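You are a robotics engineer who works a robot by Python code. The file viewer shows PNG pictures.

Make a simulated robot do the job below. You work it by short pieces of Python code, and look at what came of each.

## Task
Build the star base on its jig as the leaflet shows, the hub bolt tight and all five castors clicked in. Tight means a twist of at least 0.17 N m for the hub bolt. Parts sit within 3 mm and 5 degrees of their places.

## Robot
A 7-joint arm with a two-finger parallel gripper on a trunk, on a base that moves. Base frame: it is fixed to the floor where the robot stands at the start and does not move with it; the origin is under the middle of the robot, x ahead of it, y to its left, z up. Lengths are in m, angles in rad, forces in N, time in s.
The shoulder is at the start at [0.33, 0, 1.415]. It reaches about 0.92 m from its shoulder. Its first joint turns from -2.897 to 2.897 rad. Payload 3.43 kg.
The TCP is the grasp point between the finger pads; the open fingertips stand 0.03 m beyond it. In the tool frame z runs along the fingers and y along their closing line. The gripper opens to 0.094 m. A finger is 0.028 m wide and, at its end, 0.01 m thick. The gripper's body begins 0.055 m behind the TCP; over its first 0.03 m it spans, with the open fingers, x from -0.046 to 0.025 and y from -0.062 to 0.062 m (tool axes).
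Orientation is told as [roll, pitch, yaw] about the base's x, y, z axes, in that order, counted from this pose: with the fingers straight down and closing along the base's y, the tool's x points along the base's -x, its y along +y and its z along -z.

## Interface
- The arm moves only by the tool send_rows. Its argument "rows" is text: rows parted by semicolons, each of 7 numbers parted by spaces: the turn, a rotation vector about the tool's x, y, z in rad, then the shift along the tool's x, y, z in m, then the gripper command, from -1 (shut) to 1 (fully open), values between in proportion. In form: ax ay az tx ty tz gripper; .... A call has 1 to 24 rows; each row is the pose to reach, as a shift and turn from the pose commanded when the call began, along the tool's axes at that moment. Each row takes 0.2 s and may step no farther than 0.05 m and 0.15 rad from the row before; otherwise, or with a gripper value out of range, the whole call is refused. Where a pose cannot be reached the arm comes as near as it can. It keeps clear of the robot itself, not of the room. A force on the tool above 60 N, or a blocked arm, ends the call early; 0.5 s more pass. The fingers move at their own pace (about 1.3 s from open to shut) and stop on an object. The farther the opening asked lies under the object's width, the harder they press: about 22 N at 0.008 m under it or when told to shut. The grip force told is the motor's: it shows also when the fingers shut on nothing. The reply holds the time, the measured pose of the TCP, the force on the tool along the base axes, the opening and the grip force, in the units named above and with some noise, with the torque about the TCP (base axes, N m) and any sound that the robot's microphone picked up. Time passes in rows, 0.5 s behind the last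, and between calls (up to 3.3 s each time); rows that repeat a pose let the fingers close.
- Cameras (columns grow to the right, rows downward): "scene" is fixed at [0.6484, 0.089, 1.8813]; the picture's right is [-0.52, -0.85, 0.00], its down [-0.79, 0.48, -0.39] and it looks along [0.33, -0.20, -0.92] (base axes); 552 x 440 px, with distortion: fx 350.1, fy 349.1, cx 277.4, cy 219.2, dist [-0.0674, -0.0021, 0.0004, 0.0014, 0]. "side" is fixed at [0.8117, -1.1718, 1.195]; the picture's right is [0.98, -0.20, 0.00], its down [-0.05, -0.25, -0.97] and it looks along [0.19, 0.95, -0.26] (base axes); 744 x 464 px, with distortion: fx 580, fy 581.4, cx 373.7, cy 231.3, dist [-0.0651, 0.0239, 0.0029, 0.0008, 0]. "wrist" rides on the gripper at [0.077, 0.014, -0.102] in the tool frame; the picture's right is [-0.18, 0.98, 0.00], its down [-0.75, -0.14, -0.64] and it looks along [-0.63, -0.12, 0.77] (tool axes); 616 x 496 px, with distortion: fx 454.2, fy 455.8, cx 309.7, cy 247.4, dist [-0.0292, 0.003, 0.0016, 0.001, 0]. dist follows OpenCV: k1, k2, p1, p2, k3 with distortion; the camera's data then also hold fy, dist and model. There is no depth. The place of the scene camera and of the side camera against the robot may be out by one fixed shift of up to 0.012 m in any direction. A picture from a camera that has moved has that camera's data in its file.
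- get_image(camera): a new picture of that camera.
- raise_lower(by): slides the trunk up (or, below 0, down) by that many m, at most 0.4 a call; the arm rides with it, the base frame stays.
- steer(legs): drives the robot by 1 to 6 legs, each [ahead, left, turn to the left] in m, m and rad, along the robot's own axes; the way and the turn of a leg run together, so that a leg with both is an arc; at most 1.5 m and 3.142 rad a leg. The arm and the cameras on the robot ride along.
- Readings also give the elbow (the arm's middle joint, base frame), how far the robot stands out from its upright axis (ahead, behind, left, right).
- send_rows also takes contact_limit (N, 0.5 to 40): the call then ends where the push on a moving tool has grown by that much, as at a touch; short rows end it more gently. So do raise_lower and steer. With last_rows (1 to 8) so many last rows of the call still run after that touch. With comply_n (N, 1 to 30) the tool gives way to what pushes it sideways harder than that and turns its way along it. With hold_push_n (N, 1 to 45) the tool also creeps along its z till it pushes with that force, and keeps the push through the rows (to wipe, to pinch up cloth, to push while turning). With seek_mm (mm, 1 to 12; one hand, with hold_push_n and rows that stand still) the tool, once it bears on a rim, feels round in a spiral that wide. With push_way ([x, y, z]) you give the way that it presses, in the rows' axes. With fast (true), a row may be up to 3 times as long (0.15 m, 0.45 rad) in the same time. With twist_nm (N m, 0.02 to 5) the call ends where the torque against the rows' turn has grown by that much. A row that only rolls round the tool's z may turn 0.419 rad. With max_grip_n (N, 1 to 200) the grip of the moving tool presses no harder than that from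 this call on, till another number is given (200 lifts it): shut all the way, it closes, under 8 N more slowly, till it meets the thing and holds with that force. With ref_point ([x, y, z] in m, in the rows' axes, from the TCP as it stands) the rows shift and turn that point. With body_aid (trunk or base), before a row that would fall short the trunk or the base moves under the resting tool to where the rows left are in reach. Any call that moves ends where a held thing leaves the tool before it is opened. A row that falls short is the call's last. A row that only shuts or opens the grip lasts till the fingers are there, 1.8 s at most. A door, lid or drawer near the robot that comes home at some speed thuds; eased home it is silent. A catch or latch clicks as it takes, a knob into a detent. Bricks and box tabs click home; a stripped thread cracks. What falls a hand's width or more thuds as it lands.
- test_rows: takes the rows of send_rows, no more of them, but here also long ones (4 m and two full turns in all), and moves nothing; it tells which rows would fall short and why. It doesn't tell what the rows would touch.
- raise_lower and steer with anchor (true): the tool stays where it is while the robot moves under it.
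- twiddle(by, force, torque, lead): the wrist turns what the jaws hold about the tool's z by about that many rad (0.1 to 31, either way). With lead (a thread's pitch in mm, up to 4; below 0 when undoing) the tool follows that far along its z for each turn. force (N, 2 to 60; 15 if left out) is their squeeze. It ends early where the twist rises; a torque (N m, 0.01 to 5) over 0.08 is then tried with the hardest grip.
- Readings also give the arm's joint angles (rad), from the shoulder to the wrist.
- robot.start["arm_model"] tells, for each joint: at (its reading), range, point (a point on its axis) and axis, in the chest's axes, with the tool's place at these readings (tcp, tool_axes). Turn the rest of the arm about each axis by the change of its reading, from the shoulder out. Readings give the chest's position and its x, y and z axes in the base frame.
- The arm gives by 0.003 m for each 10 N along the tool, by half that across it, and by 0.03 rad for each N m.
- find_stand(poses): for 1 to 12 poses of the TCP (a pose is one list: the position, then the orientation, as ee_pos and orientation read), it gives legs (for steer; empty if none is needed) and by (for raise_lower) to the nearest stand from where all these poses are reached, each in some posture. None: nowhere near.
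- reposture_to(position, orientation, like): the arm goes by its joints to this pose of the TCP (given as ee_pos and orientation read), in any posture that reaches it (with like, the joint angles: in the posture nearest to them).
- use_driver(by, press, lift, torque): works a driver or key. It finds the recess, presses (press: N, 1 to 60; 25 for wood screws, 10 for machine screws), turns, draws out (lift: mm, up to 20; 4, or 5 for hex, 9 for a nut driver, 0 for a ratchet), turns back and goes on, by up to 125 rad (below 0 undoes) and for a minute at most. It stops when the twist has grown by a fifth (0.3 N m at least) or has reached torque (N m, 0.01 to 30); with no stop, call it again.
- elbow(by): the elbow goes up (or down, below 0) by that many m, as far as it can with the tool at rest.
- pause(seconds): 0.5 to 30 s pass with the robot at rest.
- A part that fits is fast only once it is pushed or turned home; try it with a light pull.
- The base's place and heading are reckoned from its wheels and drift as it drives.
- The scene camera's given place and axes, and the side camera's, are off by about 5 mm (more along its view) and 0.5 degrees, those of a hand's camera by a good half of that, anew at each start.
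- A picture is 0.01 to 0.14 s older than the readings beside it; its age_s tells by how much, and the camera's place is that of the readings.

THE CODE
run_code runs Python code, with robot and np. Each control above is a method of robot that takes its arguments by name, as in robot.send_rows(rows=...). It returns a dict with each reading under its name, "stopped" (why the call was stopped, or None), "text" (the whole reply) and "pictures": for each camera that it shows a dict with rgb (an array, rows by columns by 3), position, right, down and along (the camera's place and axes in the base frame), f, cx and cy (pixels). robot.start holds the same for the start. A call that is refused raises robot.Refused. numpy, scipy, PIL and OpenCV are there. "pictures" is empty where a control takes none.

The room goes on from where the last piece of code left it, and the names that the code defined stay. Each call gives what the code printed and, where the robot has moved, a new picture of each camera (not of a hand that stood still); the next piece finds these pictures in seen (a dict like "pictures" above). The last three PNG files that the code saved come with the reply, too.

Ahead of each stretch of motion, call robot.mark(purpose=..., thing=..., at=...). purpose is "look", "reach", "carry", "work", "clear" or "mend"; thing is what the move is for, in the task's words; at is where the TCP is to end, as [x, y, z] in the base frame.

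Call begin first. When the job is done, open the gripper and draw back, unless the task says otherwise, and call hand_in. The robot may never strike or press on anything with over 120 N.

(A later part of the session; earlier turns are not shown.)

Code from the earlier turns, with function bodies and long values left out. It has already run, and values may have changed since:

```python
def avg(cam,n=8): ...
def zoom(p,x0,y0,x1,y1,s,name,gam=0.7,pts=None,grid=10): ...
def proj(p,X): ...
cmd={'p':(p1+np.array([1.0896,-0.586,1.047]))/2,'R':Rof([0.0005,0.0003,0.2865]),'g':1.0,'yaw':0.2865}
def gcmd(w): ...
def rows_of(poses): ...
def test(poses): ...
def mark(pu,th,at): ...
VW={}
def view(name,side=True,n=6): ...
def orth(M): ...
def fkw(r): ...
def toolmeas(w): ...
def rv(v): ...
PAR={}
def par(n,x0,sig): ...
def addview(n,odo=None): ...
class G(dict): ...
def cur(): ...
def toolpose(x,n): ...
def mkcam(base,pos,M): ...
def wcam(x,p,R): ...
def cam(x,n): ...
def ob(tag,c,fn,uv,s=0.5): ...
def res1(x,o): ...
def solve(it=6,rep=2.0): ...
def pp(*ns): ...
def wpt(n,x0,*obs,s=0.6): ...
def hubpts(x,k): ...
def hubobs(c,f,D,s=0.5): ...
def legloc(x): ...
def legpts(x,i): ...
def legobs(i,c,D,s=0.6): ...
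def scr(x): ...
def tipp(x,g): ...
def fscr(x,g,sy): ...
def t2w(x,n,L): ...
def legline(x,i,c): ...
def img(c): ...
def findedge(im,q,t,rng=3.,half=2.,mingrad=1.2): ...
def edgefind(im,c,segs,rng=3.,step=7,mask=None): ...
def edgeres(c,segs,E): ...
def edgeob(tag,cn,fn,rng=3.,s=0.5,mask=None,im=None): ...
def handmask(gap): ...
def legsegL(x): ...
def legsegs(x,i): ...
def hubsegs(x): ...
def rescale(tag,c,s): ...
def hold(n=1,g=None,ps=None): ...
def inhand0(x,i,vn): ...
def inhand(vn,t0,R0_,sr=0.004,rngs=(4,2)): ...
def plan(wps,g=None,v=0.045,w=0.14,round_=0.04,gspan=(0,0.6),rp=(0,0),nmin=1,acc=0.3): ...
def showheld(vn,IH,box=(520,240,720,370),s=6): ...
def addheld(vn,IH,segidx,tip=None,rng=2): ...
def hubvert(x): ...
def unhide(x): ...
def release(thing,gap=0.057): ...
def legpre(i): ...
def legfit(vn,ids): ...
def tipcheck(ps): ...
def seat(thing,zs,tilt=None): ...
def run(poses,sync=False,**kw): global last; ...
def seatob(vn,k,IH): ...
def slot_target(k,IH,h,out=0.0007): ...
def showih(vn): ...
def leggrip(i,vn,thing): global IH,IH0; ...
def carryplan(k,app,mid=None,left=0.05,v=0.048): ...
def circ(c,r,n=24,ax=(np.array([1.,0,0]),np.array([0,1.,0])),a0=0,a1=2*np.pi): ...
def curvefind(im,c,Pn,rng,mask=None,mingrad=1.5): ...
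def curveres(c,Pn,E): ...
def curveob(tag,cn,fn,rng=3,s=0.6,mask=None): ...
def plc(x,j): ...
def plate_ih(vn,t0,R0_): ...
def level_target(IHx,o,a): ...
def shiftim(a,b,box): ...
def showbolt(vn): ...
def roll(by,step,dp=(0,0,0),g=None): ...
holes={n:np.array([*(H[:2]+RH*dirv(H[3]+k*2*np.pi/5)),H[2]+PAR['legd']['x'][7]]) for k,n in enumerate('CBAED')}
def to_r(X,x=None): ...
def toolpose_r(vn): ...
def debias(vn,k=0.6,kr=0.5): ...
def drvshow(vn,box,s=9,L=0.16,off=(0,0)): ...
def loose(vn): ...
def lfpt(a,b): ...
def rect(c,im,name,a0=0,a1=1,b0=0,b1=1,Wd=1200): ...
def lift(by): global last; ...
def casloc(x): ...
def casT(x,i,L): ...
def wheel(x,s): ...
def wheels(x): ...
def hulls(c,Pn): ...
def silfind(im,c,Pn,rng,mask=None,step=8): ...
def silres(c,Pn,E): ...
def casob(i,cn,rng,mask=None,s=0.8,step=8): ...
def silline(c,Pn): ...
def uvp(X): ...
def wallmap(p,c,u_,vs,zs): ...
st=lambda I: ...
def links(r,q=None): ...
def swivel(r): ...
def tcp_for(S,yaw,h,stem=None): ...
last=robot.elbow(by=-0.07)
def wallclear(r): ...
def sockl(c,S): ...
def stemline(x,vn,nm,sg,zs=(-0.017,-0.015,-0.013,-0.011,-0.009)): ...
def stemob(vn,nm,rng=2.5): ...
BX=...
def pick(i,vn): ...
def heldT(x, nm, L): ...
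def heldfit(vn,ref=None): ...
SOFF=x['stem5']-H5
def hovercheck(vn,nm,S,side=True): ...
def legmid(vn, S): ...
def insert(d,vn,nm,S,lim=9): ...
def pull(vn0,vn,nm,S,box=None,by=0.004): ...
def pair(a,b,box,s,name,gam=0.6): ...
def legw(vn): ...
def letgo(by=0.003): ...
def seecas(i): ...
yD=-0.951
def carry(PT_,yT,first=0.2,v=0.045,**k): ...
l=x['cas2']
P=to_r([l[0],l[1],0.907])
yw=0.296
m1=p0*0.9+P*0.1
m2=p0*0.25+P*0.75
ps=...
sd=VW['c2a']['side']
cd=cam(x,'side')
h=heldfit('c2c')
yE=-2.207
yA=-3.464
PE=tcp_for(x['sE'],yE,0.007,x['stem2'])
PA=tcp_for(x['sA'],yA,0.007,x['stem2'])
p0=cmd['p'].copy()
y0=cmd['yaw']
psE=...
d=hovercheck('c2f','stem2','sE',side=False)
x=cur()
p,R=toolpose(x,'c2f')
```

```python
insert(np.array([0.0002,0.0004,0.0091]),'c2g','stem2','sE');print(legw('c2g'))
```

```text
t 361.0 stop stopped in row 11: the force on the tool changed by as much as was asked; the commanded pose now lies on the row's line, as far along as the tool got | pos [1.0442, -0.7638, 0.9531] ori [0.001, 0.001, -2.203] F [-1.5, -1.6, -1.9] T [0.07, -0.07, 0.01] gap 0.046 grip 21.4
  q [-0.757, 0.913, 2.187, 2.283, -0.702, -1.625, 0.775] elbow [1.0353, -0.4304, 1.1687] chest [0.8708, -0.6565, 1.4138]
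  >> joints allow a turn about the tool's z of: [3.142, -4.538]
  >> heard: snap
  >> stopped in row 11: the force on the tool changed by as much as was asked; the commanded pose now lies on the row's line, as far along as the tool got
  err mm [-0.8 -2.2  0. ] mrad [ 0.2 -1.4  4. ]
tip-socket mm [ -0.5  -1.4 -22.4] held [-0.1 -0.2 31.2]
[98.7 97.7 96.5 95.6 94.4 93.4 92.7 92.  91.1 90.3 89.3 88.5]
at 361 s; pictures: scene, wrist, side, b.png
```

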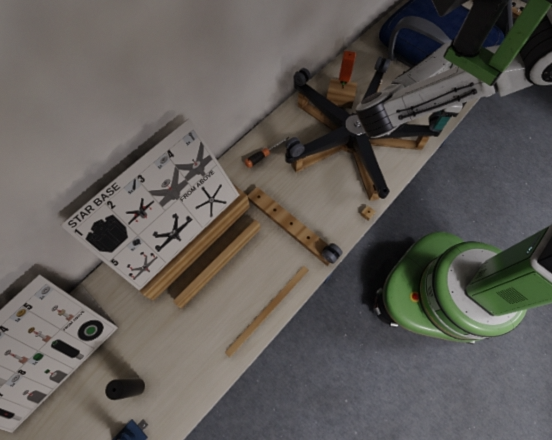

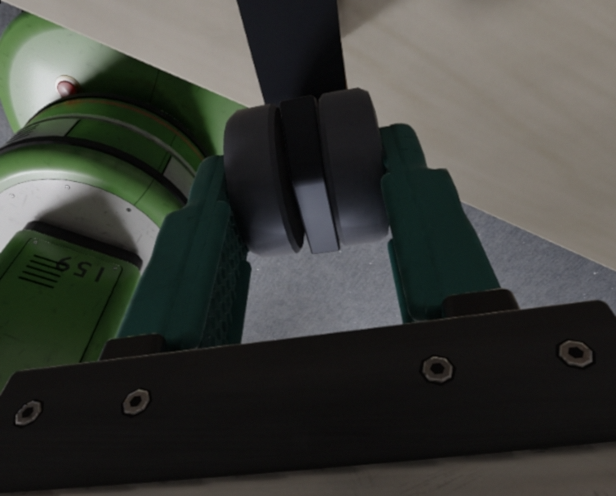

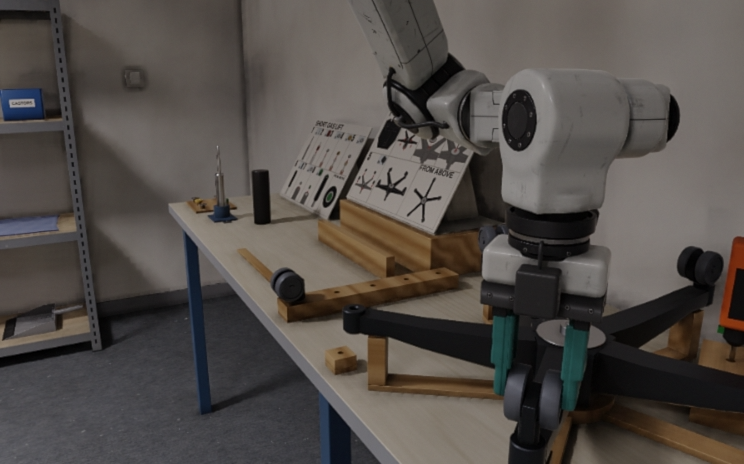

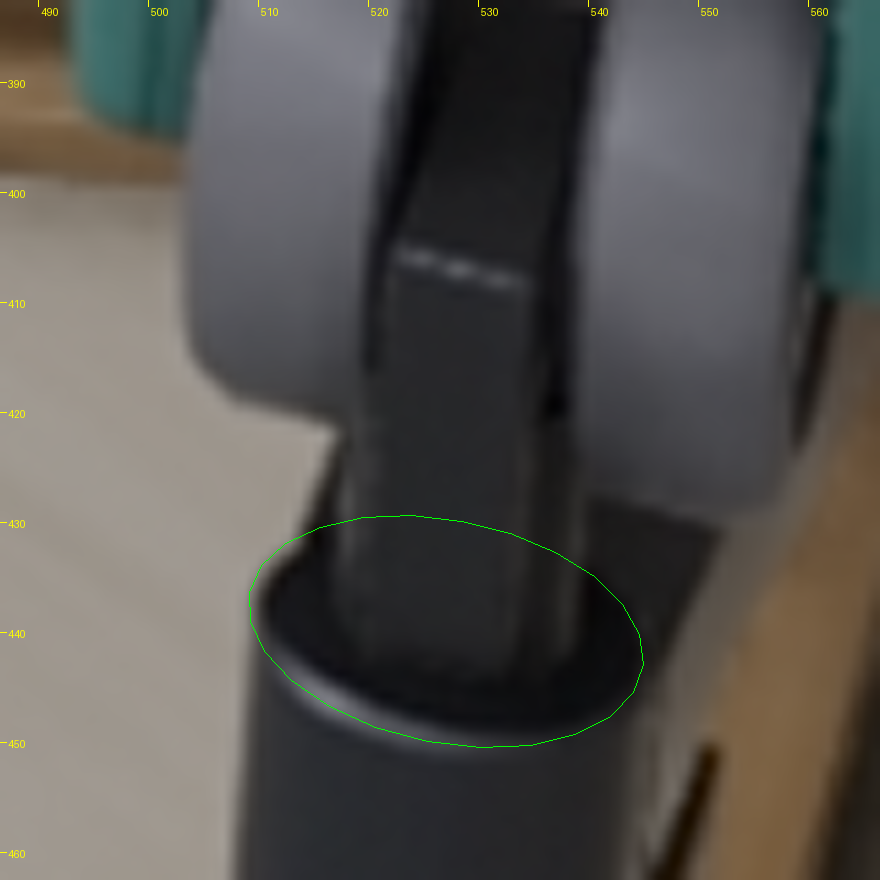

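```python
pull('c2g','c2i','stem2','sE',(504,438,548,460),by=0.003);print(legw('c2i'))
pair(VW['c2g']['side'],VW['c2i']['side'],(495,395,560,464),11,'a.png',gam=0.5)
```

```text
t 361.8 stop None | pos [1.0442, -0.762, 0.956] ori [0.0, -0.001, -2.2] F [-1.0, -1.5, -1.3] T [-0.03, 0.01, 0.07] gap 0.046 grip 21.7
  q [-0.757, 0.913, 2.182, 2.288, -0.709, -1.628, 0.775] elbow [1.0359, -0.4311, 1.1705] chest [0.8708, -0.6565, 1.4139]
  >> joints allow a turn about the tool's z of: [3.142, -4.538]
  err mm [-0.8 -0.4 -0.1] mrad [-0.8  0.6  7. ]
tip-socket mm [ -0.8  -1.1 -19.3] held [-0.  -0.2 31.3]
leg tip px (array([ 0.2695, -2.5624]), 0.9988308249858954)
hub px (array([ 0.0548, -0.1283]), 0.9830158413806623)
[98.2 97.3 96.1 95.2 94.  93.  92.3 91.4 90.7 89.8 88.9 88.1]
at 362 s; pictures: scene, wrist, side, a.png
```

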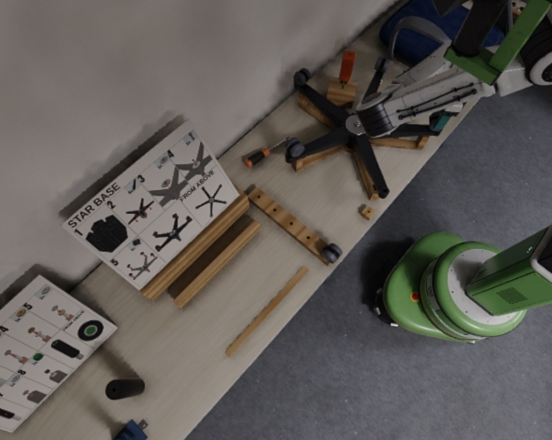

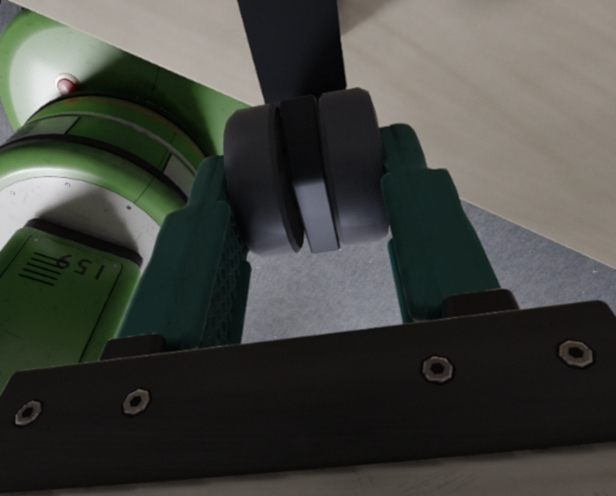

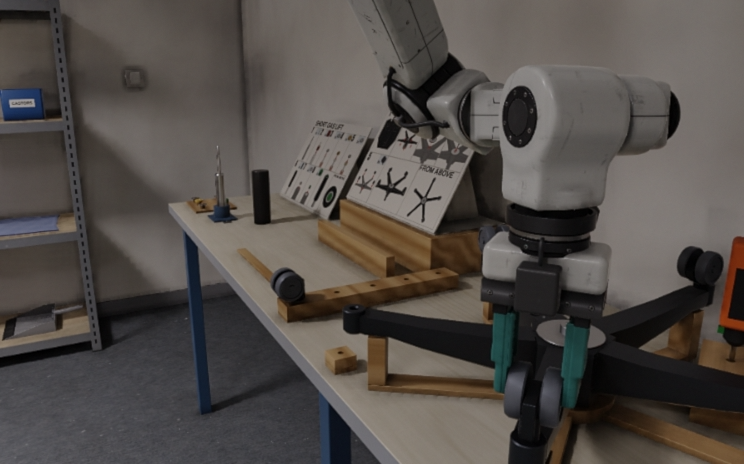

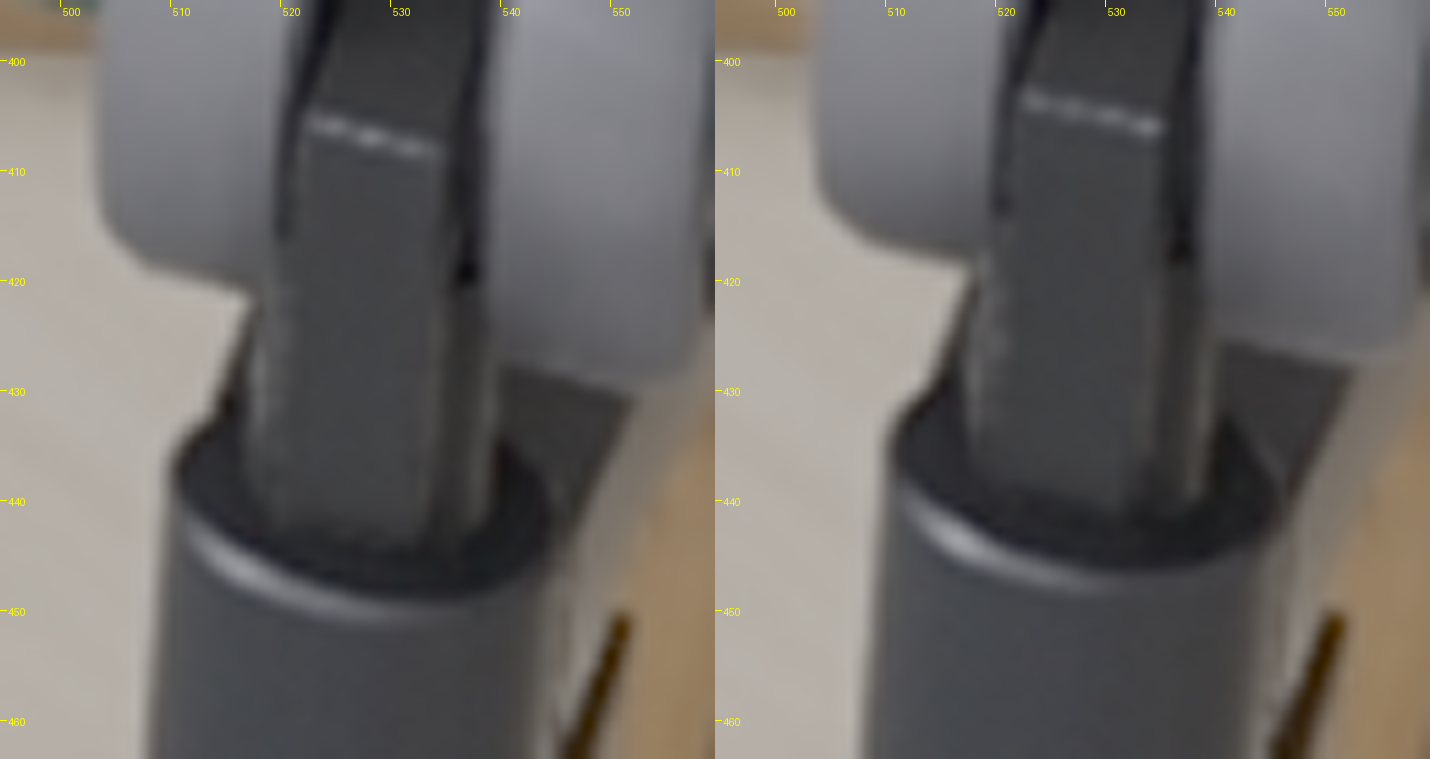

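```python
p0=letgo(0.002)
x=cur();l=x['cas1'];print(l);P=to_r([l[0],l[1],0.907]);yw=0.296
mark('reach','castor',[P[0],P[1],0.8715])
ps=plan([[*(p0+[0,0,0.05]),yE],[1.05,-0.53,0.99,-1.2],[0.92,-0.30,0.96,-0.1],[P[0],P[1],0.93,yw],[*P,yw]],v=0.046,w=0.145,round_=0.02)
print([ (q[0].round(3).tolist(),round(q[3],2)) for q in ps[:5]])
t=robot.test_rows(rows=rows_of(ps[:24]))['text'];print(len(ps),t)
if 'every row' in t:
    run(ps);seecas(1)
```

```text
t 362.6 stop None | pos [1.0447, -0.7614, 0.9545] ori [0.0, -0.001, -2.2] F [0.4, -0.2, -0.3] T [-0.01, 0.04, 0.03] gap 0.0579 grip 0.0
  q [-0.757, 0.913, 2.183, 2.285, -0.707, -1.625, 0.775] elbow [1.0382, -0.4292, 1.1711] chest [0.8708, -0.6563, 1.4139]
  >> joints allow a turn about the tool's z of: [3.142, -4.538]
  err mm [-0.3  0.2  0.4] mrad [-0.8  0.6  7. ]
[ 0.8533 -0.2121  0.2778]
[([1.045, -0.762, 0.968], np.float64(-2.21)), ([1.045, -0.761, 0.995], np.float64(-2.2)), ([1.046, -0.732, 1.002], np.float64(-2.08)), ([1.046, -0.699, 1.0], np.float64(-1.94)), ([1.047, -0.666, 0.998], np.float64(-1.79))]
21 every row is in reach
t 367.3 stop None | pos [0.8499, -0.2137, 0.9063] ori [-0.001, 0.005, 0.3] F [0.3, 0.8, 0.6] T [-0.02, -0.02, 0.01] gap 0.0579 grip 0.0
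  q [-2.129, 1.223, 2.023, 1.436, -1.246, -1.107, 0.522] elbow [0.6348, -0.4053, 1.2689] chest [0.8696, -0.6564, 1.4131]
  >> joints allow a turn about the tool's z of: [2.443, -4.189]
  err mm [-2.7  0.7 -0.7] mrad [-2.4  4.5  4. ]
52 [ 0.8532 -0.212   0.291 ] 0.4546741466598958
at 367 s; pictures: scene, wrist, side, a.png
```

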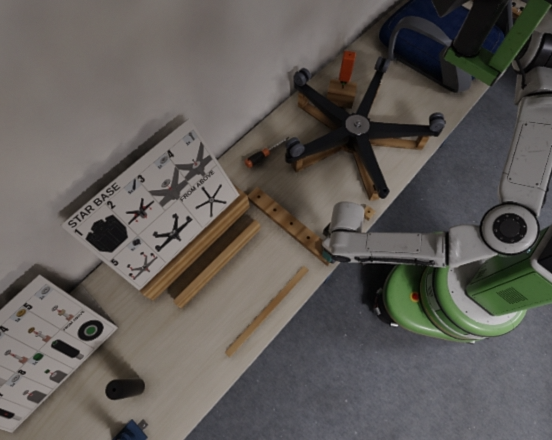

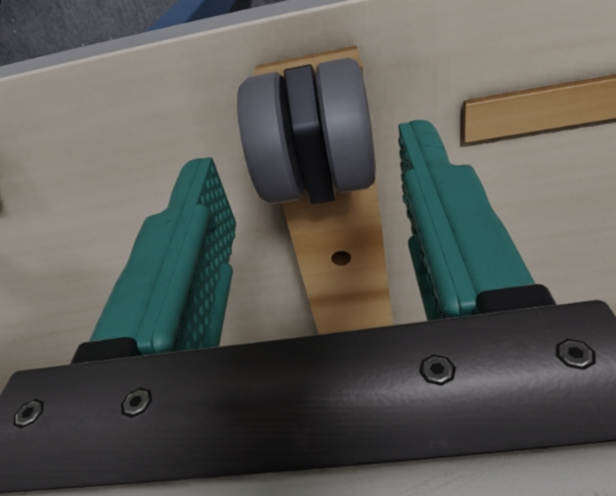

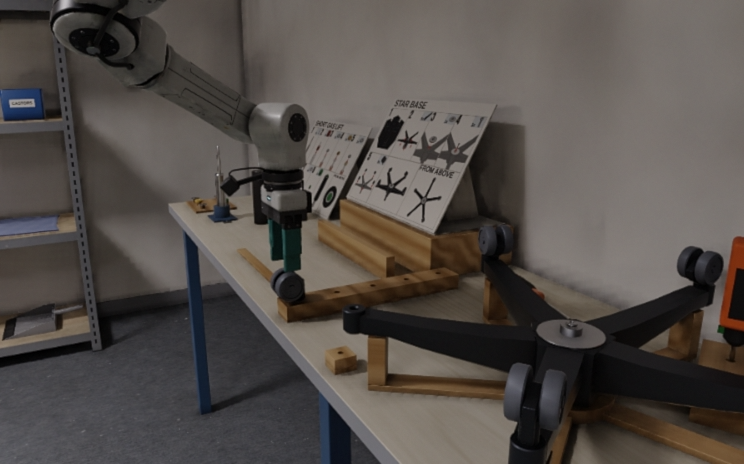

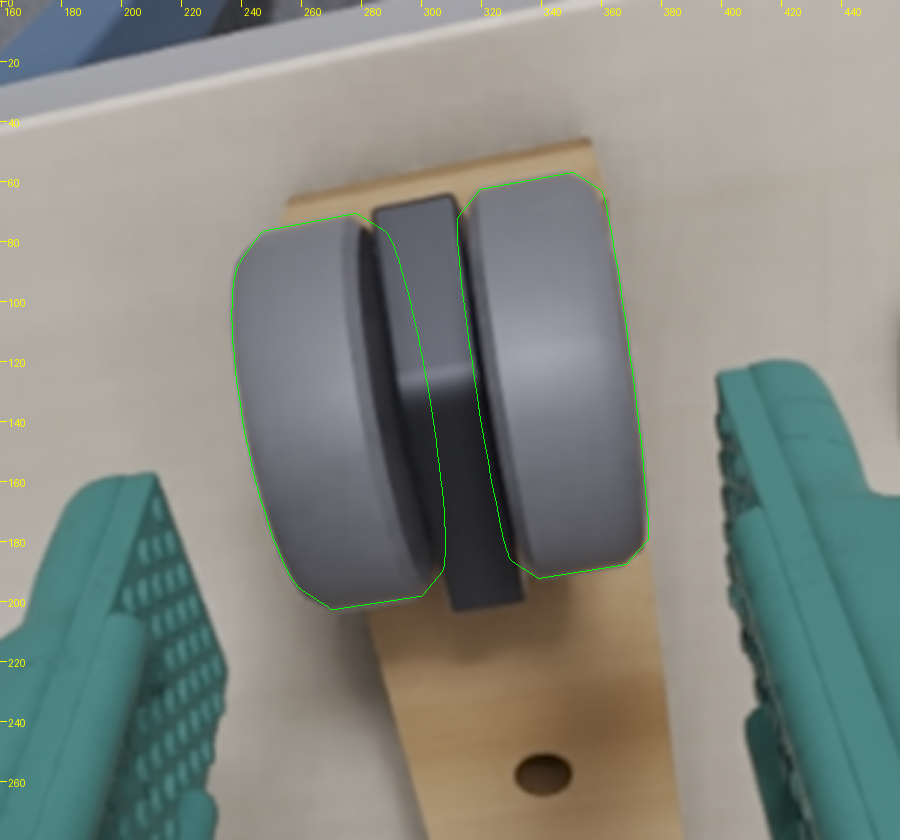

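```python
pick(1,'c1a');h=heldfit('c1c');print(h*1e3)
par('stem1',h+SOFF,[.0006,.0003,.0006]);x=cur()
yA=2.819
PA=tcp_for(x['sA'],yA,0.006,x['stem1']);print(PA)
p0=cmd['p'].copy();y0=cmd['yaw'];mid=p0*0.6+PA*0.4
psA=plan([[*(p0+[0,0,0.065]),y0],[mid[0],mid[1],0.985,y0+(yA-y0)*0.4],[PA[0],PA[1],1.0,yA],[*PA,yA]],v=0.04,w=0.145,round_=0.02,acc=0.22)
test(psA+[(PA-[0,0,0.032],*psA[-1][1:])])
print([ (q[0].round(3).tolist(),round(float(q[3]),2)) for q in psA])
```

```text
t 369.7 stop None | pos [0.8507, -0.2144, 0.8709] ori [-0.008, 0.002, 0.297] F [-1.3, -1.1, 1.2] T [-0.01, 0.01, -0.01] gap 0.046 grip 21.5
  q [-2.107, 1.162, 2.044, 1.34, -1.236, -1.054, 0.571] elbow [0.6472, -0.4086, 1.2506] chest [0.8691, -0.6573, 1.4146]
  >> joints allow a turn about the tool's z of: [2.443, -4.189]
  err mm [-1.7 -0.3 -0.6] mrad [-8.2  1.6  1.7]
[-1.2647 -0.0213 30.5119]
[ 0.9533 -0.4693  0.9813]
24 rows: every row is in reach
[([0.852, -0.214, 0.88], 0.3), ([0.852, -0.214, 0.898], 0.3), ([0.852, -0.214, 0.924], 0.3), ([0.857, -0.225, 0.942], 0.4), ([0.862, -0.239, 0.948], 0.54), ([0.868, -0.254, 0.955], 0.69), ([0.874, -0.268, 0.962], 0.83), ([0.879, -0.282, 0.969], 0.97), ([0.885, -0.297, 0.976], 1.11), ([0.891, -0.311, 0.983], 1.26), ([0.897, -0.326, 0.986], 1.4), ([0.902, -0.34, 0.987], 1.54), ([0.908, -0.355, 0.989], 1.69), ([0.914, -0.369, 0.99], 1.83), ([0.919, -0.384, 0.992], 1.97), ([0.925, -0.398, 0.993], 2.11), ([0.931, -0.413, 0.994], 2.26), ([0.937, -0.427, 0.996], 2.4), ([0.942, -0.441, 0.997], 2.54), ([0.947, -0.454, 0.999], 2.67), ([0.951, -0.464, 0.999], 2.76), ([0.953, -0.469, 0.99], 2.82), ([0.953, -0.469, 0.981], 2.82)]
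at 370 s; pictures: scene, wrist, side
```

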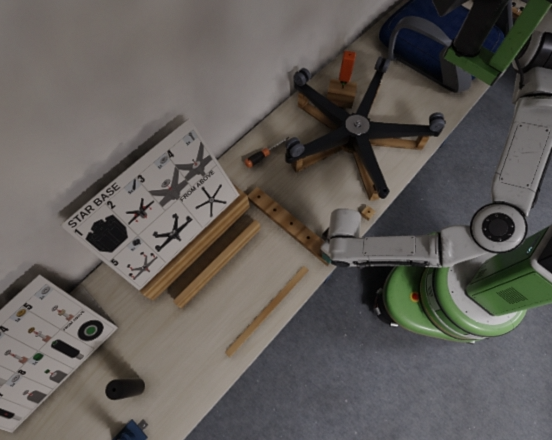

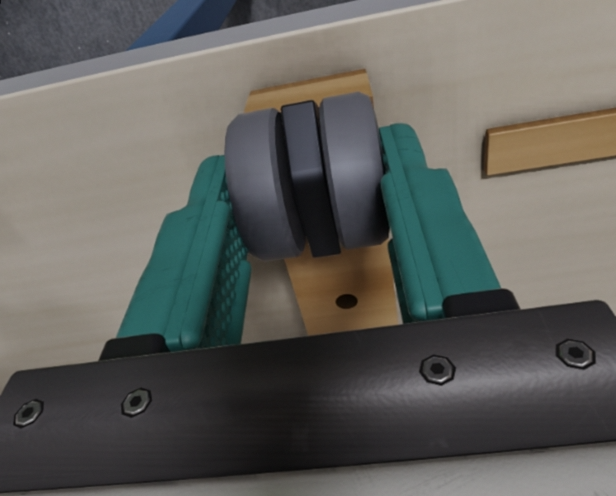

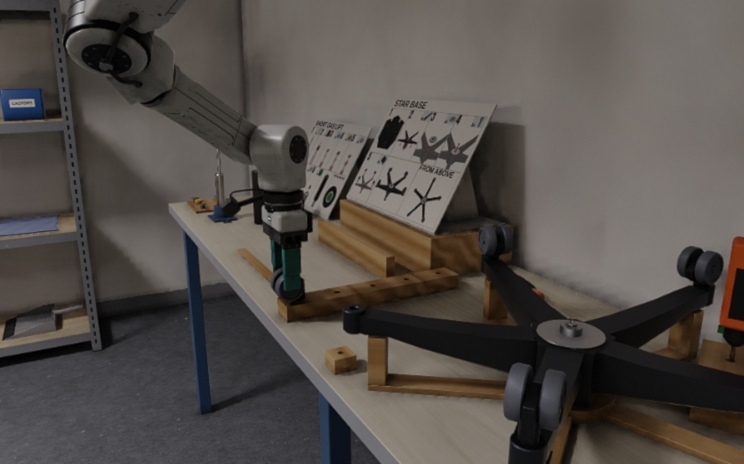

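```python
mark('carry','castor',PA)
run(psA);print(swivel(last))
d=hovercheck('c1f','stem1','sA',side=False)
x=cur();p,R=toolpose(x,'c1f');print('socket-tip in tool',(-d@R*1e3).round(1));print((legmid('c1f',x['sA']).T*1e3).round(1))
```

```text
t 374.9 stop None | pos [0.9519, -0.4725, 0.9814] ori [0.0, 0.002, 2.811] F [0.2, -0.3, -0.9] T [0.02, 0.0, 0.0] gap 0.046 grip 22.3
  q [-2.449, 0.918, 2.126, 2.344, -0.749, -1.695, -2.555] elbow [0.6202, -0.5142, 1.1736] chest [0.8692, -0.6573, 1.4143]
  >> joints allow a turn about the tool's z of: [2.967, -0.698]
  err mm [-1.4 -3.2  0.1] mrad [-0.6 -1.9 -8. ]
(np.float64(-26.132739442707294), np.float64(0.31516840884722647), np.float64(0.30494035167881617))
tip-socket mm [-2.1 -2.3  6.2] held [-1.1 -0.1 30.3]
socket-tip in tool [ 1.2 -2.9  6.2]
[[38.  35.8 33.6 31.3 29.  26.7 24.4 22.  19.6 17.1 14.6 12.1  9.5  6.9]
 [-1.8 -1.8 -1.8 -1.8 -1.8 -1.8 -1.9 -2.  -1.9 -1.9 -2.  -2.  -2.1 -2.2]
 [32.3 32.3 32.3 32.1 32.  32.1 31.7 31.6 31.5 31.4 31.3 31.2 31.  31.1]]
at 375 s; pictures: scene, wrist, side, b.png
```

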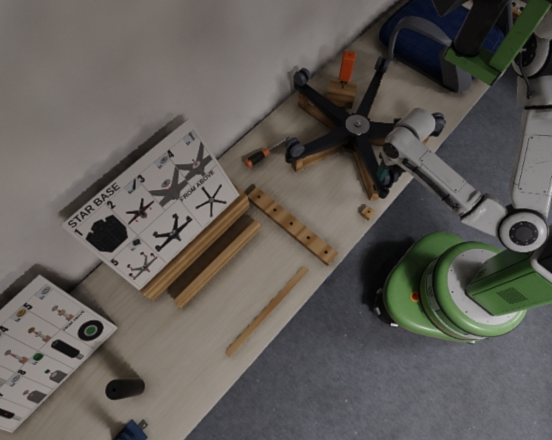

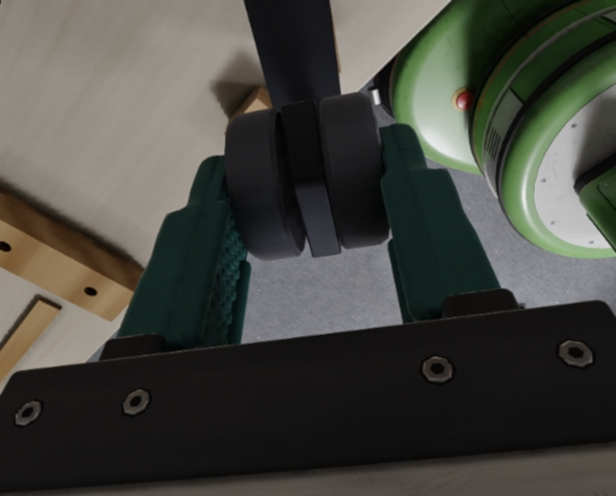

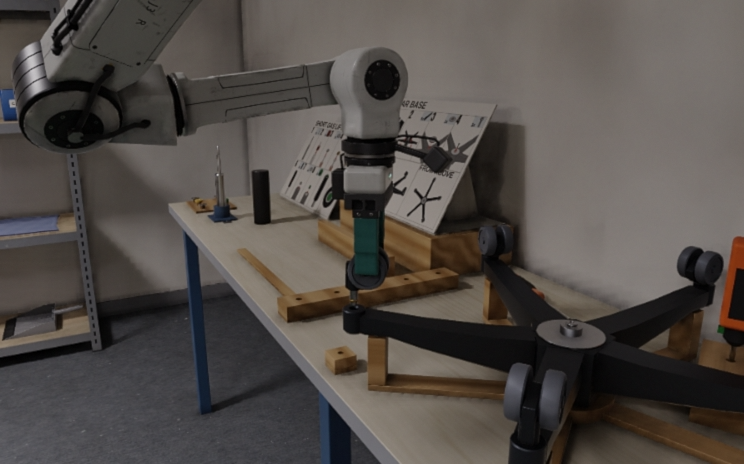

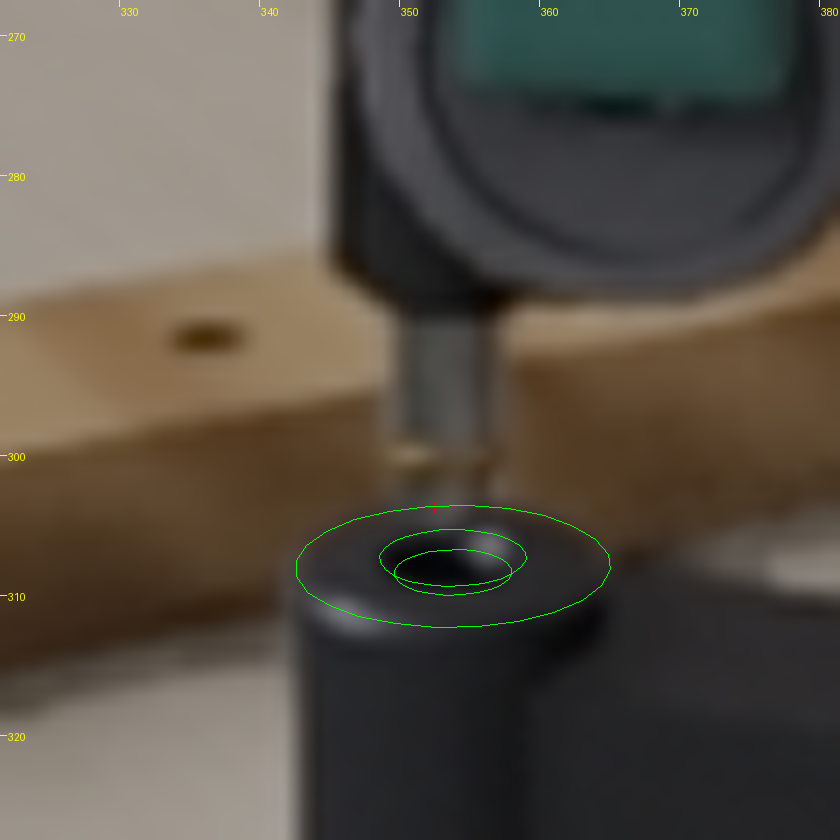

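```python
insert(np.array([-0.0013,-0.0022,0.0062]),'c1g','stem1','sA');print(legw('c1g'))
```

```text
t 377.6 stop stopped in row 11: the force on the tool changed by as much as was asked; the commanded pose now lies on the row's line, as far along as the tool got | pos [0.9525, -0.4668, 0.9546] ori [-0.002, 0.006, 2.824] F [-2.2, 1.2, -1.2] T [-0.01, -0.15, 0.05] gap 0.046 grip 22.3
  q [-2.463, 0.908, 2.176, 2.276, -0.707, -1.621, -2.534] elbow [0.6237, -0.5237, 1.1694] chest [0.8691, -0.6573, 1.4142]
  >> joints allow a turn about the tool's z of: [2.967, -0.698]
  >> heard: snap
  >> stopped in row 11: the force on the tool changed by as much as was asked; the commanded pose now lies on the row's line, as far along as the tool got
  err mm [-2.   0.5  0. ] mrad [ 0.  -6.3  5. ]
tip-socket mm [ -1.3   1.9 -21.6] held [-1.   0.  30.2]
[98.4 97.3 96.8 96.2 95.5 95.8 92.8 91.9 90.9 89.7 88.9 87.9]
at 378 s; pictures: scene, wrist, side, b.png
```

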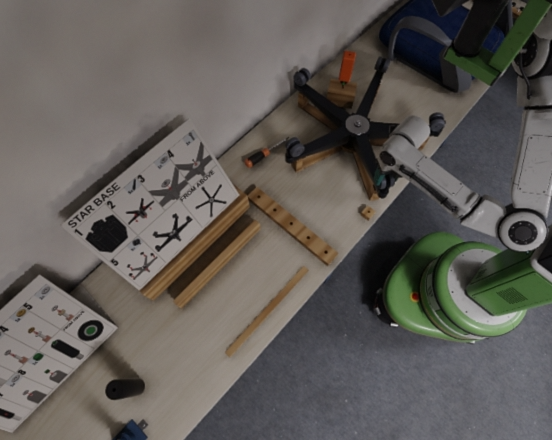

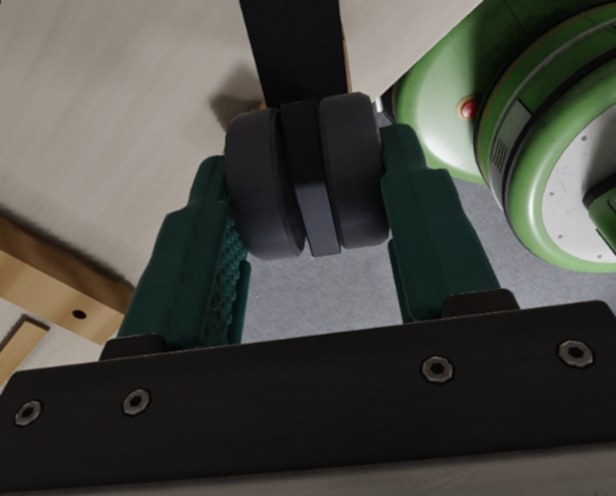

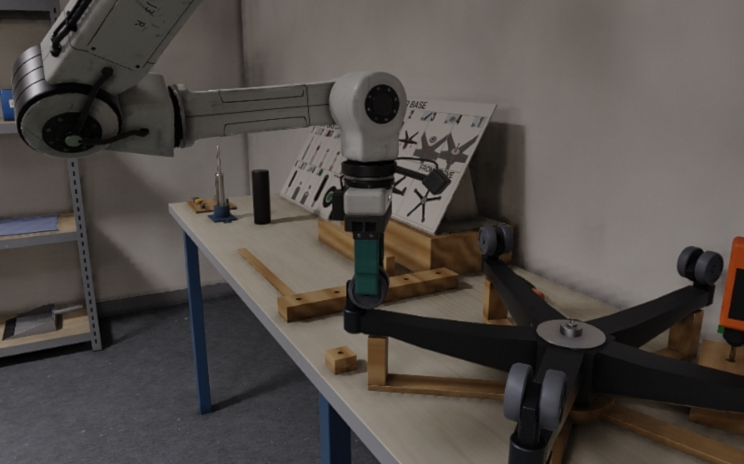

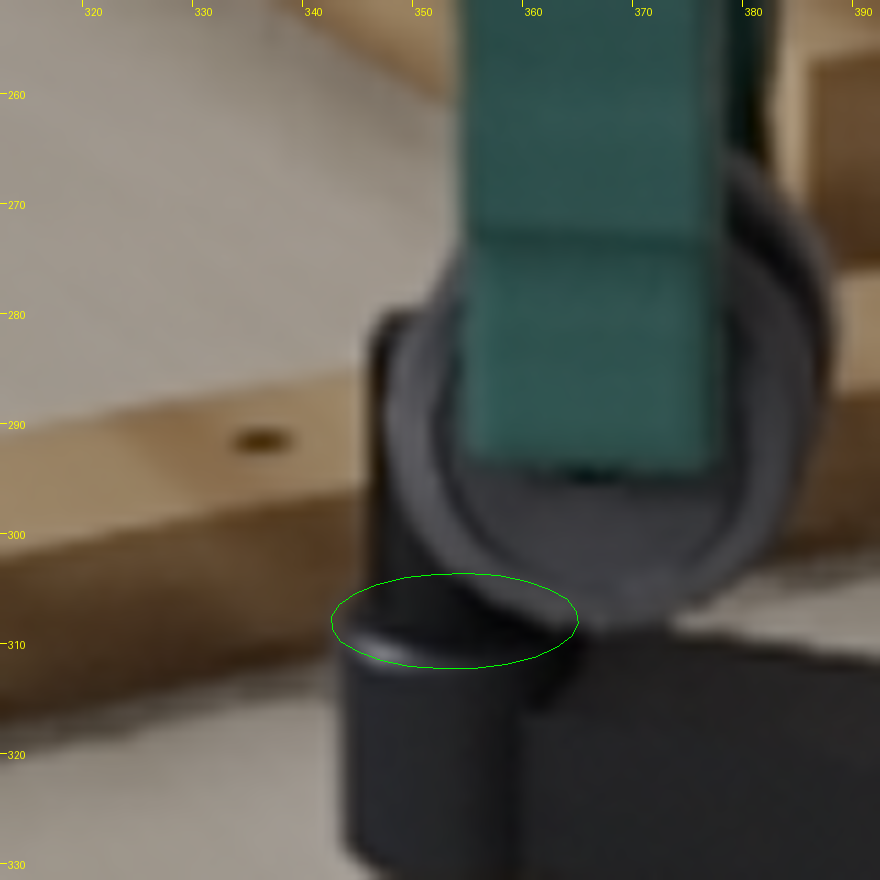

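```python
pull('c1g','c1i','stem1','sA',(338,312,372,338),by=0.0025);print(legw('c1i'))
print('castor px',shiftim(VW['c1g']['side'],VW['c1i']['side'],(352,288,382,307)))
pair(VW['c1g']['side'],VW['c1i']['side'],(335,265,395,340),11,'a.png',gam=0.5)
```

```text
t 378.5 stop None | pos [0.9531, -0.4676, 0.9565] ori [-0.002, 0.004, 2.824] F [-1.8, 0.0, -0.3] T [0.02, -0.19, 0.04] gap 0.046 grip 22.1
  q [-2.461, 0.908, 2.173, 2.281, -0.71, -1.63, -2.538] elbow [0.6243, -0.525, 1.1704] chest [0.8691, -0.6573, 1.4143]
  >> joints allow a turn about the tool's z of: [2.967, -0.698]
  err mm [-1.4 -0.3 -0.6] mrad [ 0.6 -4.4  5. ]
tip-socket mm [ -1.    1.4 -19.2] held [-1.  -0.  30.3]
leg tip px (array([ 0.0803, -1.5266]), 0.996232840947821)
hub px (array([0.016 , 0.0054]), 0.9997962704516171)
[97.9 97.  96.7 96.1 95.5 95.7 92.5 91.5 90.6 89.4 88.6 87.6]
castor px (array([ 0.4616, -1.4689]), 0.8934821455780105)
at 379 s; pictures: scene, wrist, side, a.png
```

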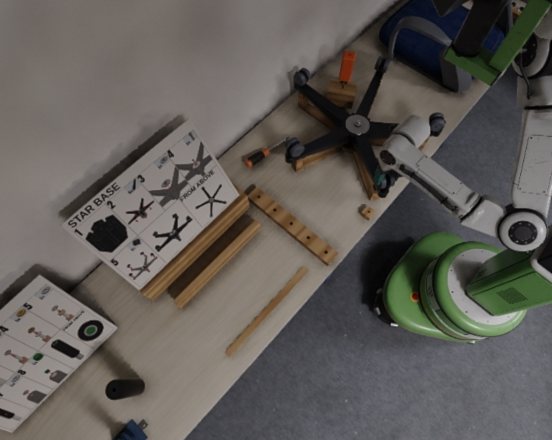

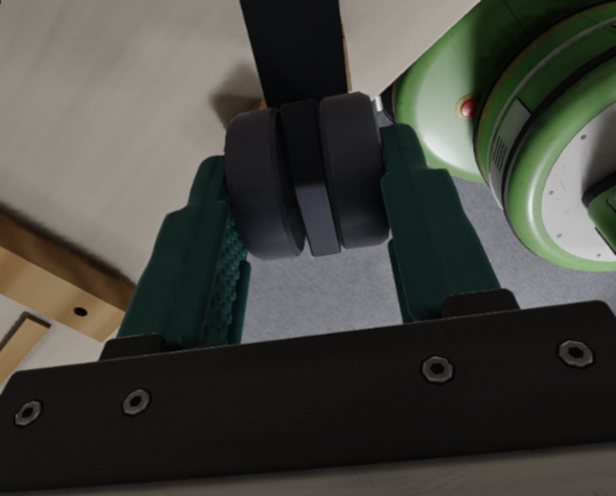

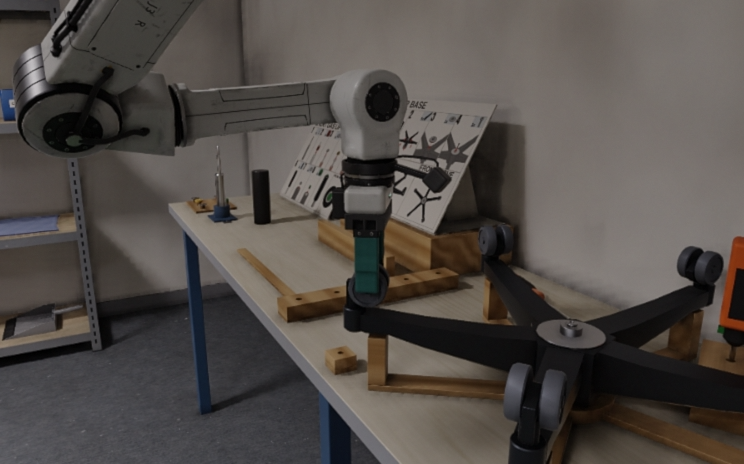

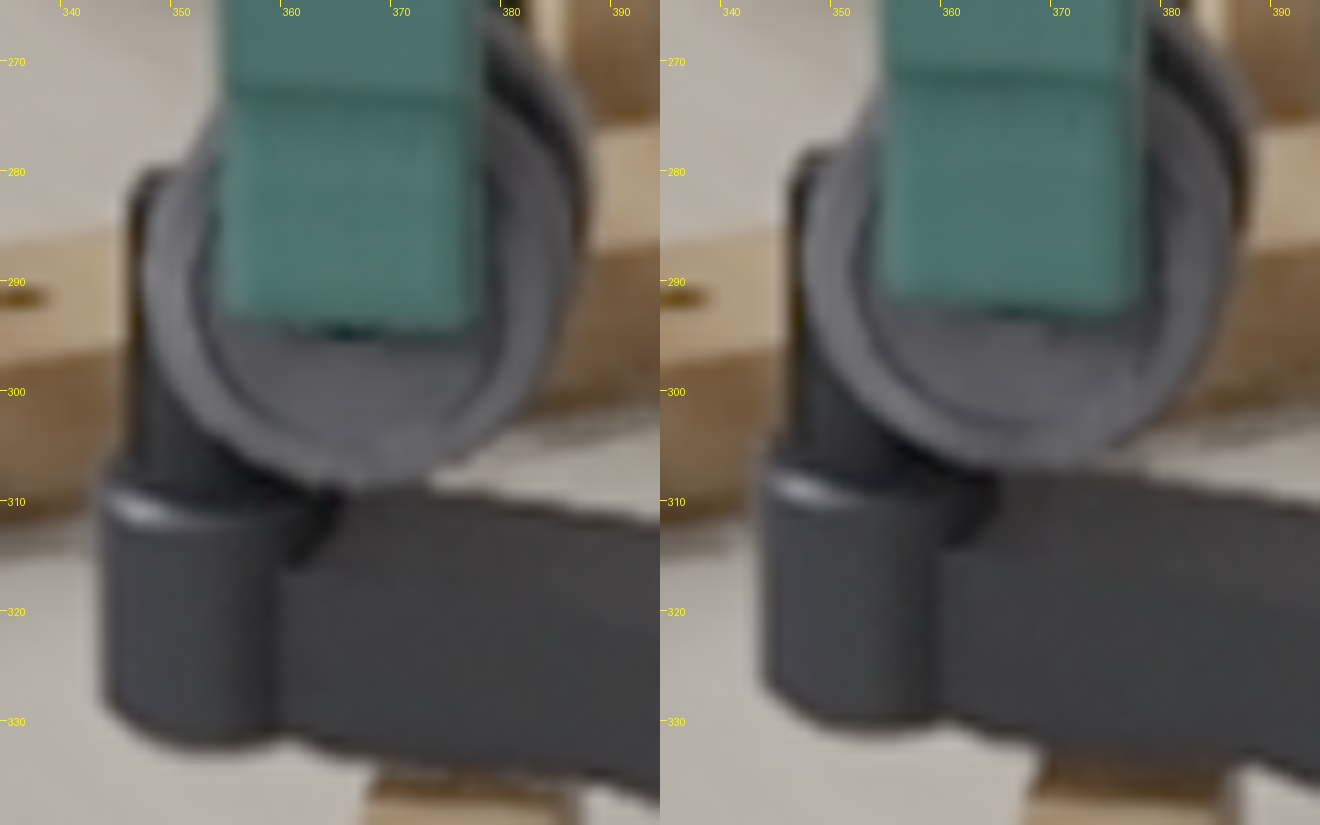

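```python
p0=cmd['p']+[-0.0002,-0.0006,-0.002]
mark('clear','castor',p0)
ps=plan([[*p0,cmd['yaw']]],v=0.003,rp=None,acc=1)
run(ps+hold(1,gcmd(0.058),ps))
P=np.array([0.90,-0.34,1.07])
ps=plan([[*(p0+[0,0,0.06]),yA],[*P,yA]],g=1,gspan=(0,0.9),round_=0.02,v=0.04)
t=robot.test_rows(rows=rows_of(ps))['text'];print(len(ps),t,[q[0].round(3).tolist() for q in ps[:4]])
if 'every row' in t:
    mark('clear','star base',P);run(ps)
    view('end');sd=VW['end']['side'];sc=avg('scene',6)
    zoom(sd,320,200,744,464,3,'a.png',grid=50);zoom(sc,260,30,470,220,5,'b.png',grid=20)
    pair(VW['c5c']['side'],sd,(525,305,625,385),7,'c.png')
    for k,b in {'hub':BX['hub'],'tipA':(338,312,372,338),'tipB':(476,260,490,276),'tipE':(504,444,548,462),'bossC':(700,288,718,308),'driver':(716,232,742,340)}.items(): print(k,shiftim(VW['c5c']['side'],sd,b))
```

```text
t 379.6 stop None | pos [0.9528, -0.4687, 0.9559] ori [-0.002, 0.005, 2.824] F [-0.6, -0.9, -0.7] T [-0.03, -0.01, 0.02] gap 0.0581 grip 0.1
  q [-2.464, 0.908, 2.178, 2.279, -0.707, -1.623, -2.538] elbow [0.6218, -0.5258, 1.1694] chest [0.8692, -0.6574, 1.4143]
  >> joints allow a turn about the tool's z of: [2.967, -0.698]
  err mm [-1.5 -0.8  0.8] mrad [ 0.3 -5.4  5. ]
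8 every row is in reach [[0.954, -0.468, 0.966], [0.954, -0.468, 0.988], [0.951, -0.459, 1.018], [0.937, -0.428, 1.032]]
t 381.7 stop None | pos [0.8968, -0.3412, 1.0706] ori [-0.001, 0.0, 2.825] F [0.2, -0.3, -0.7] T [-0.01, -0.01, -0.01] gap 0.0913 grip 0.0
  q [-2.37, 1.117, 1.714, 2.161, -1.115, -1.707, -2.327] elbow [0.5921, -0.4712, 1.2462] chest [0.8692, -0.6573, 1.4143]
  >> joints allow a turn about the tool's z of: [5.585, -0.873]
  err mm [-3.2 -1.2  0.6] mrad [ 0.9 -0.3  6. ]
hub (array([ 0.2634, -0.0956]), 0.9849262504941139)
tipA (array([ 0.5661, -0.2786]), 0.9867797207359881)
tipB (array([0.2286, 0.1386]), 0.9381015492122264)
tipE (array([1.0107, 0.6457]), 0.9794274246001369)
bossC (array([-0.5475, -0.3263]), 0.9880288125944418)
driver (array([6.3322, 1.6021]), 0.8289734509187286)
at 382 s; pictures: scene, wrist, side, a.png, b.png, c.png
```

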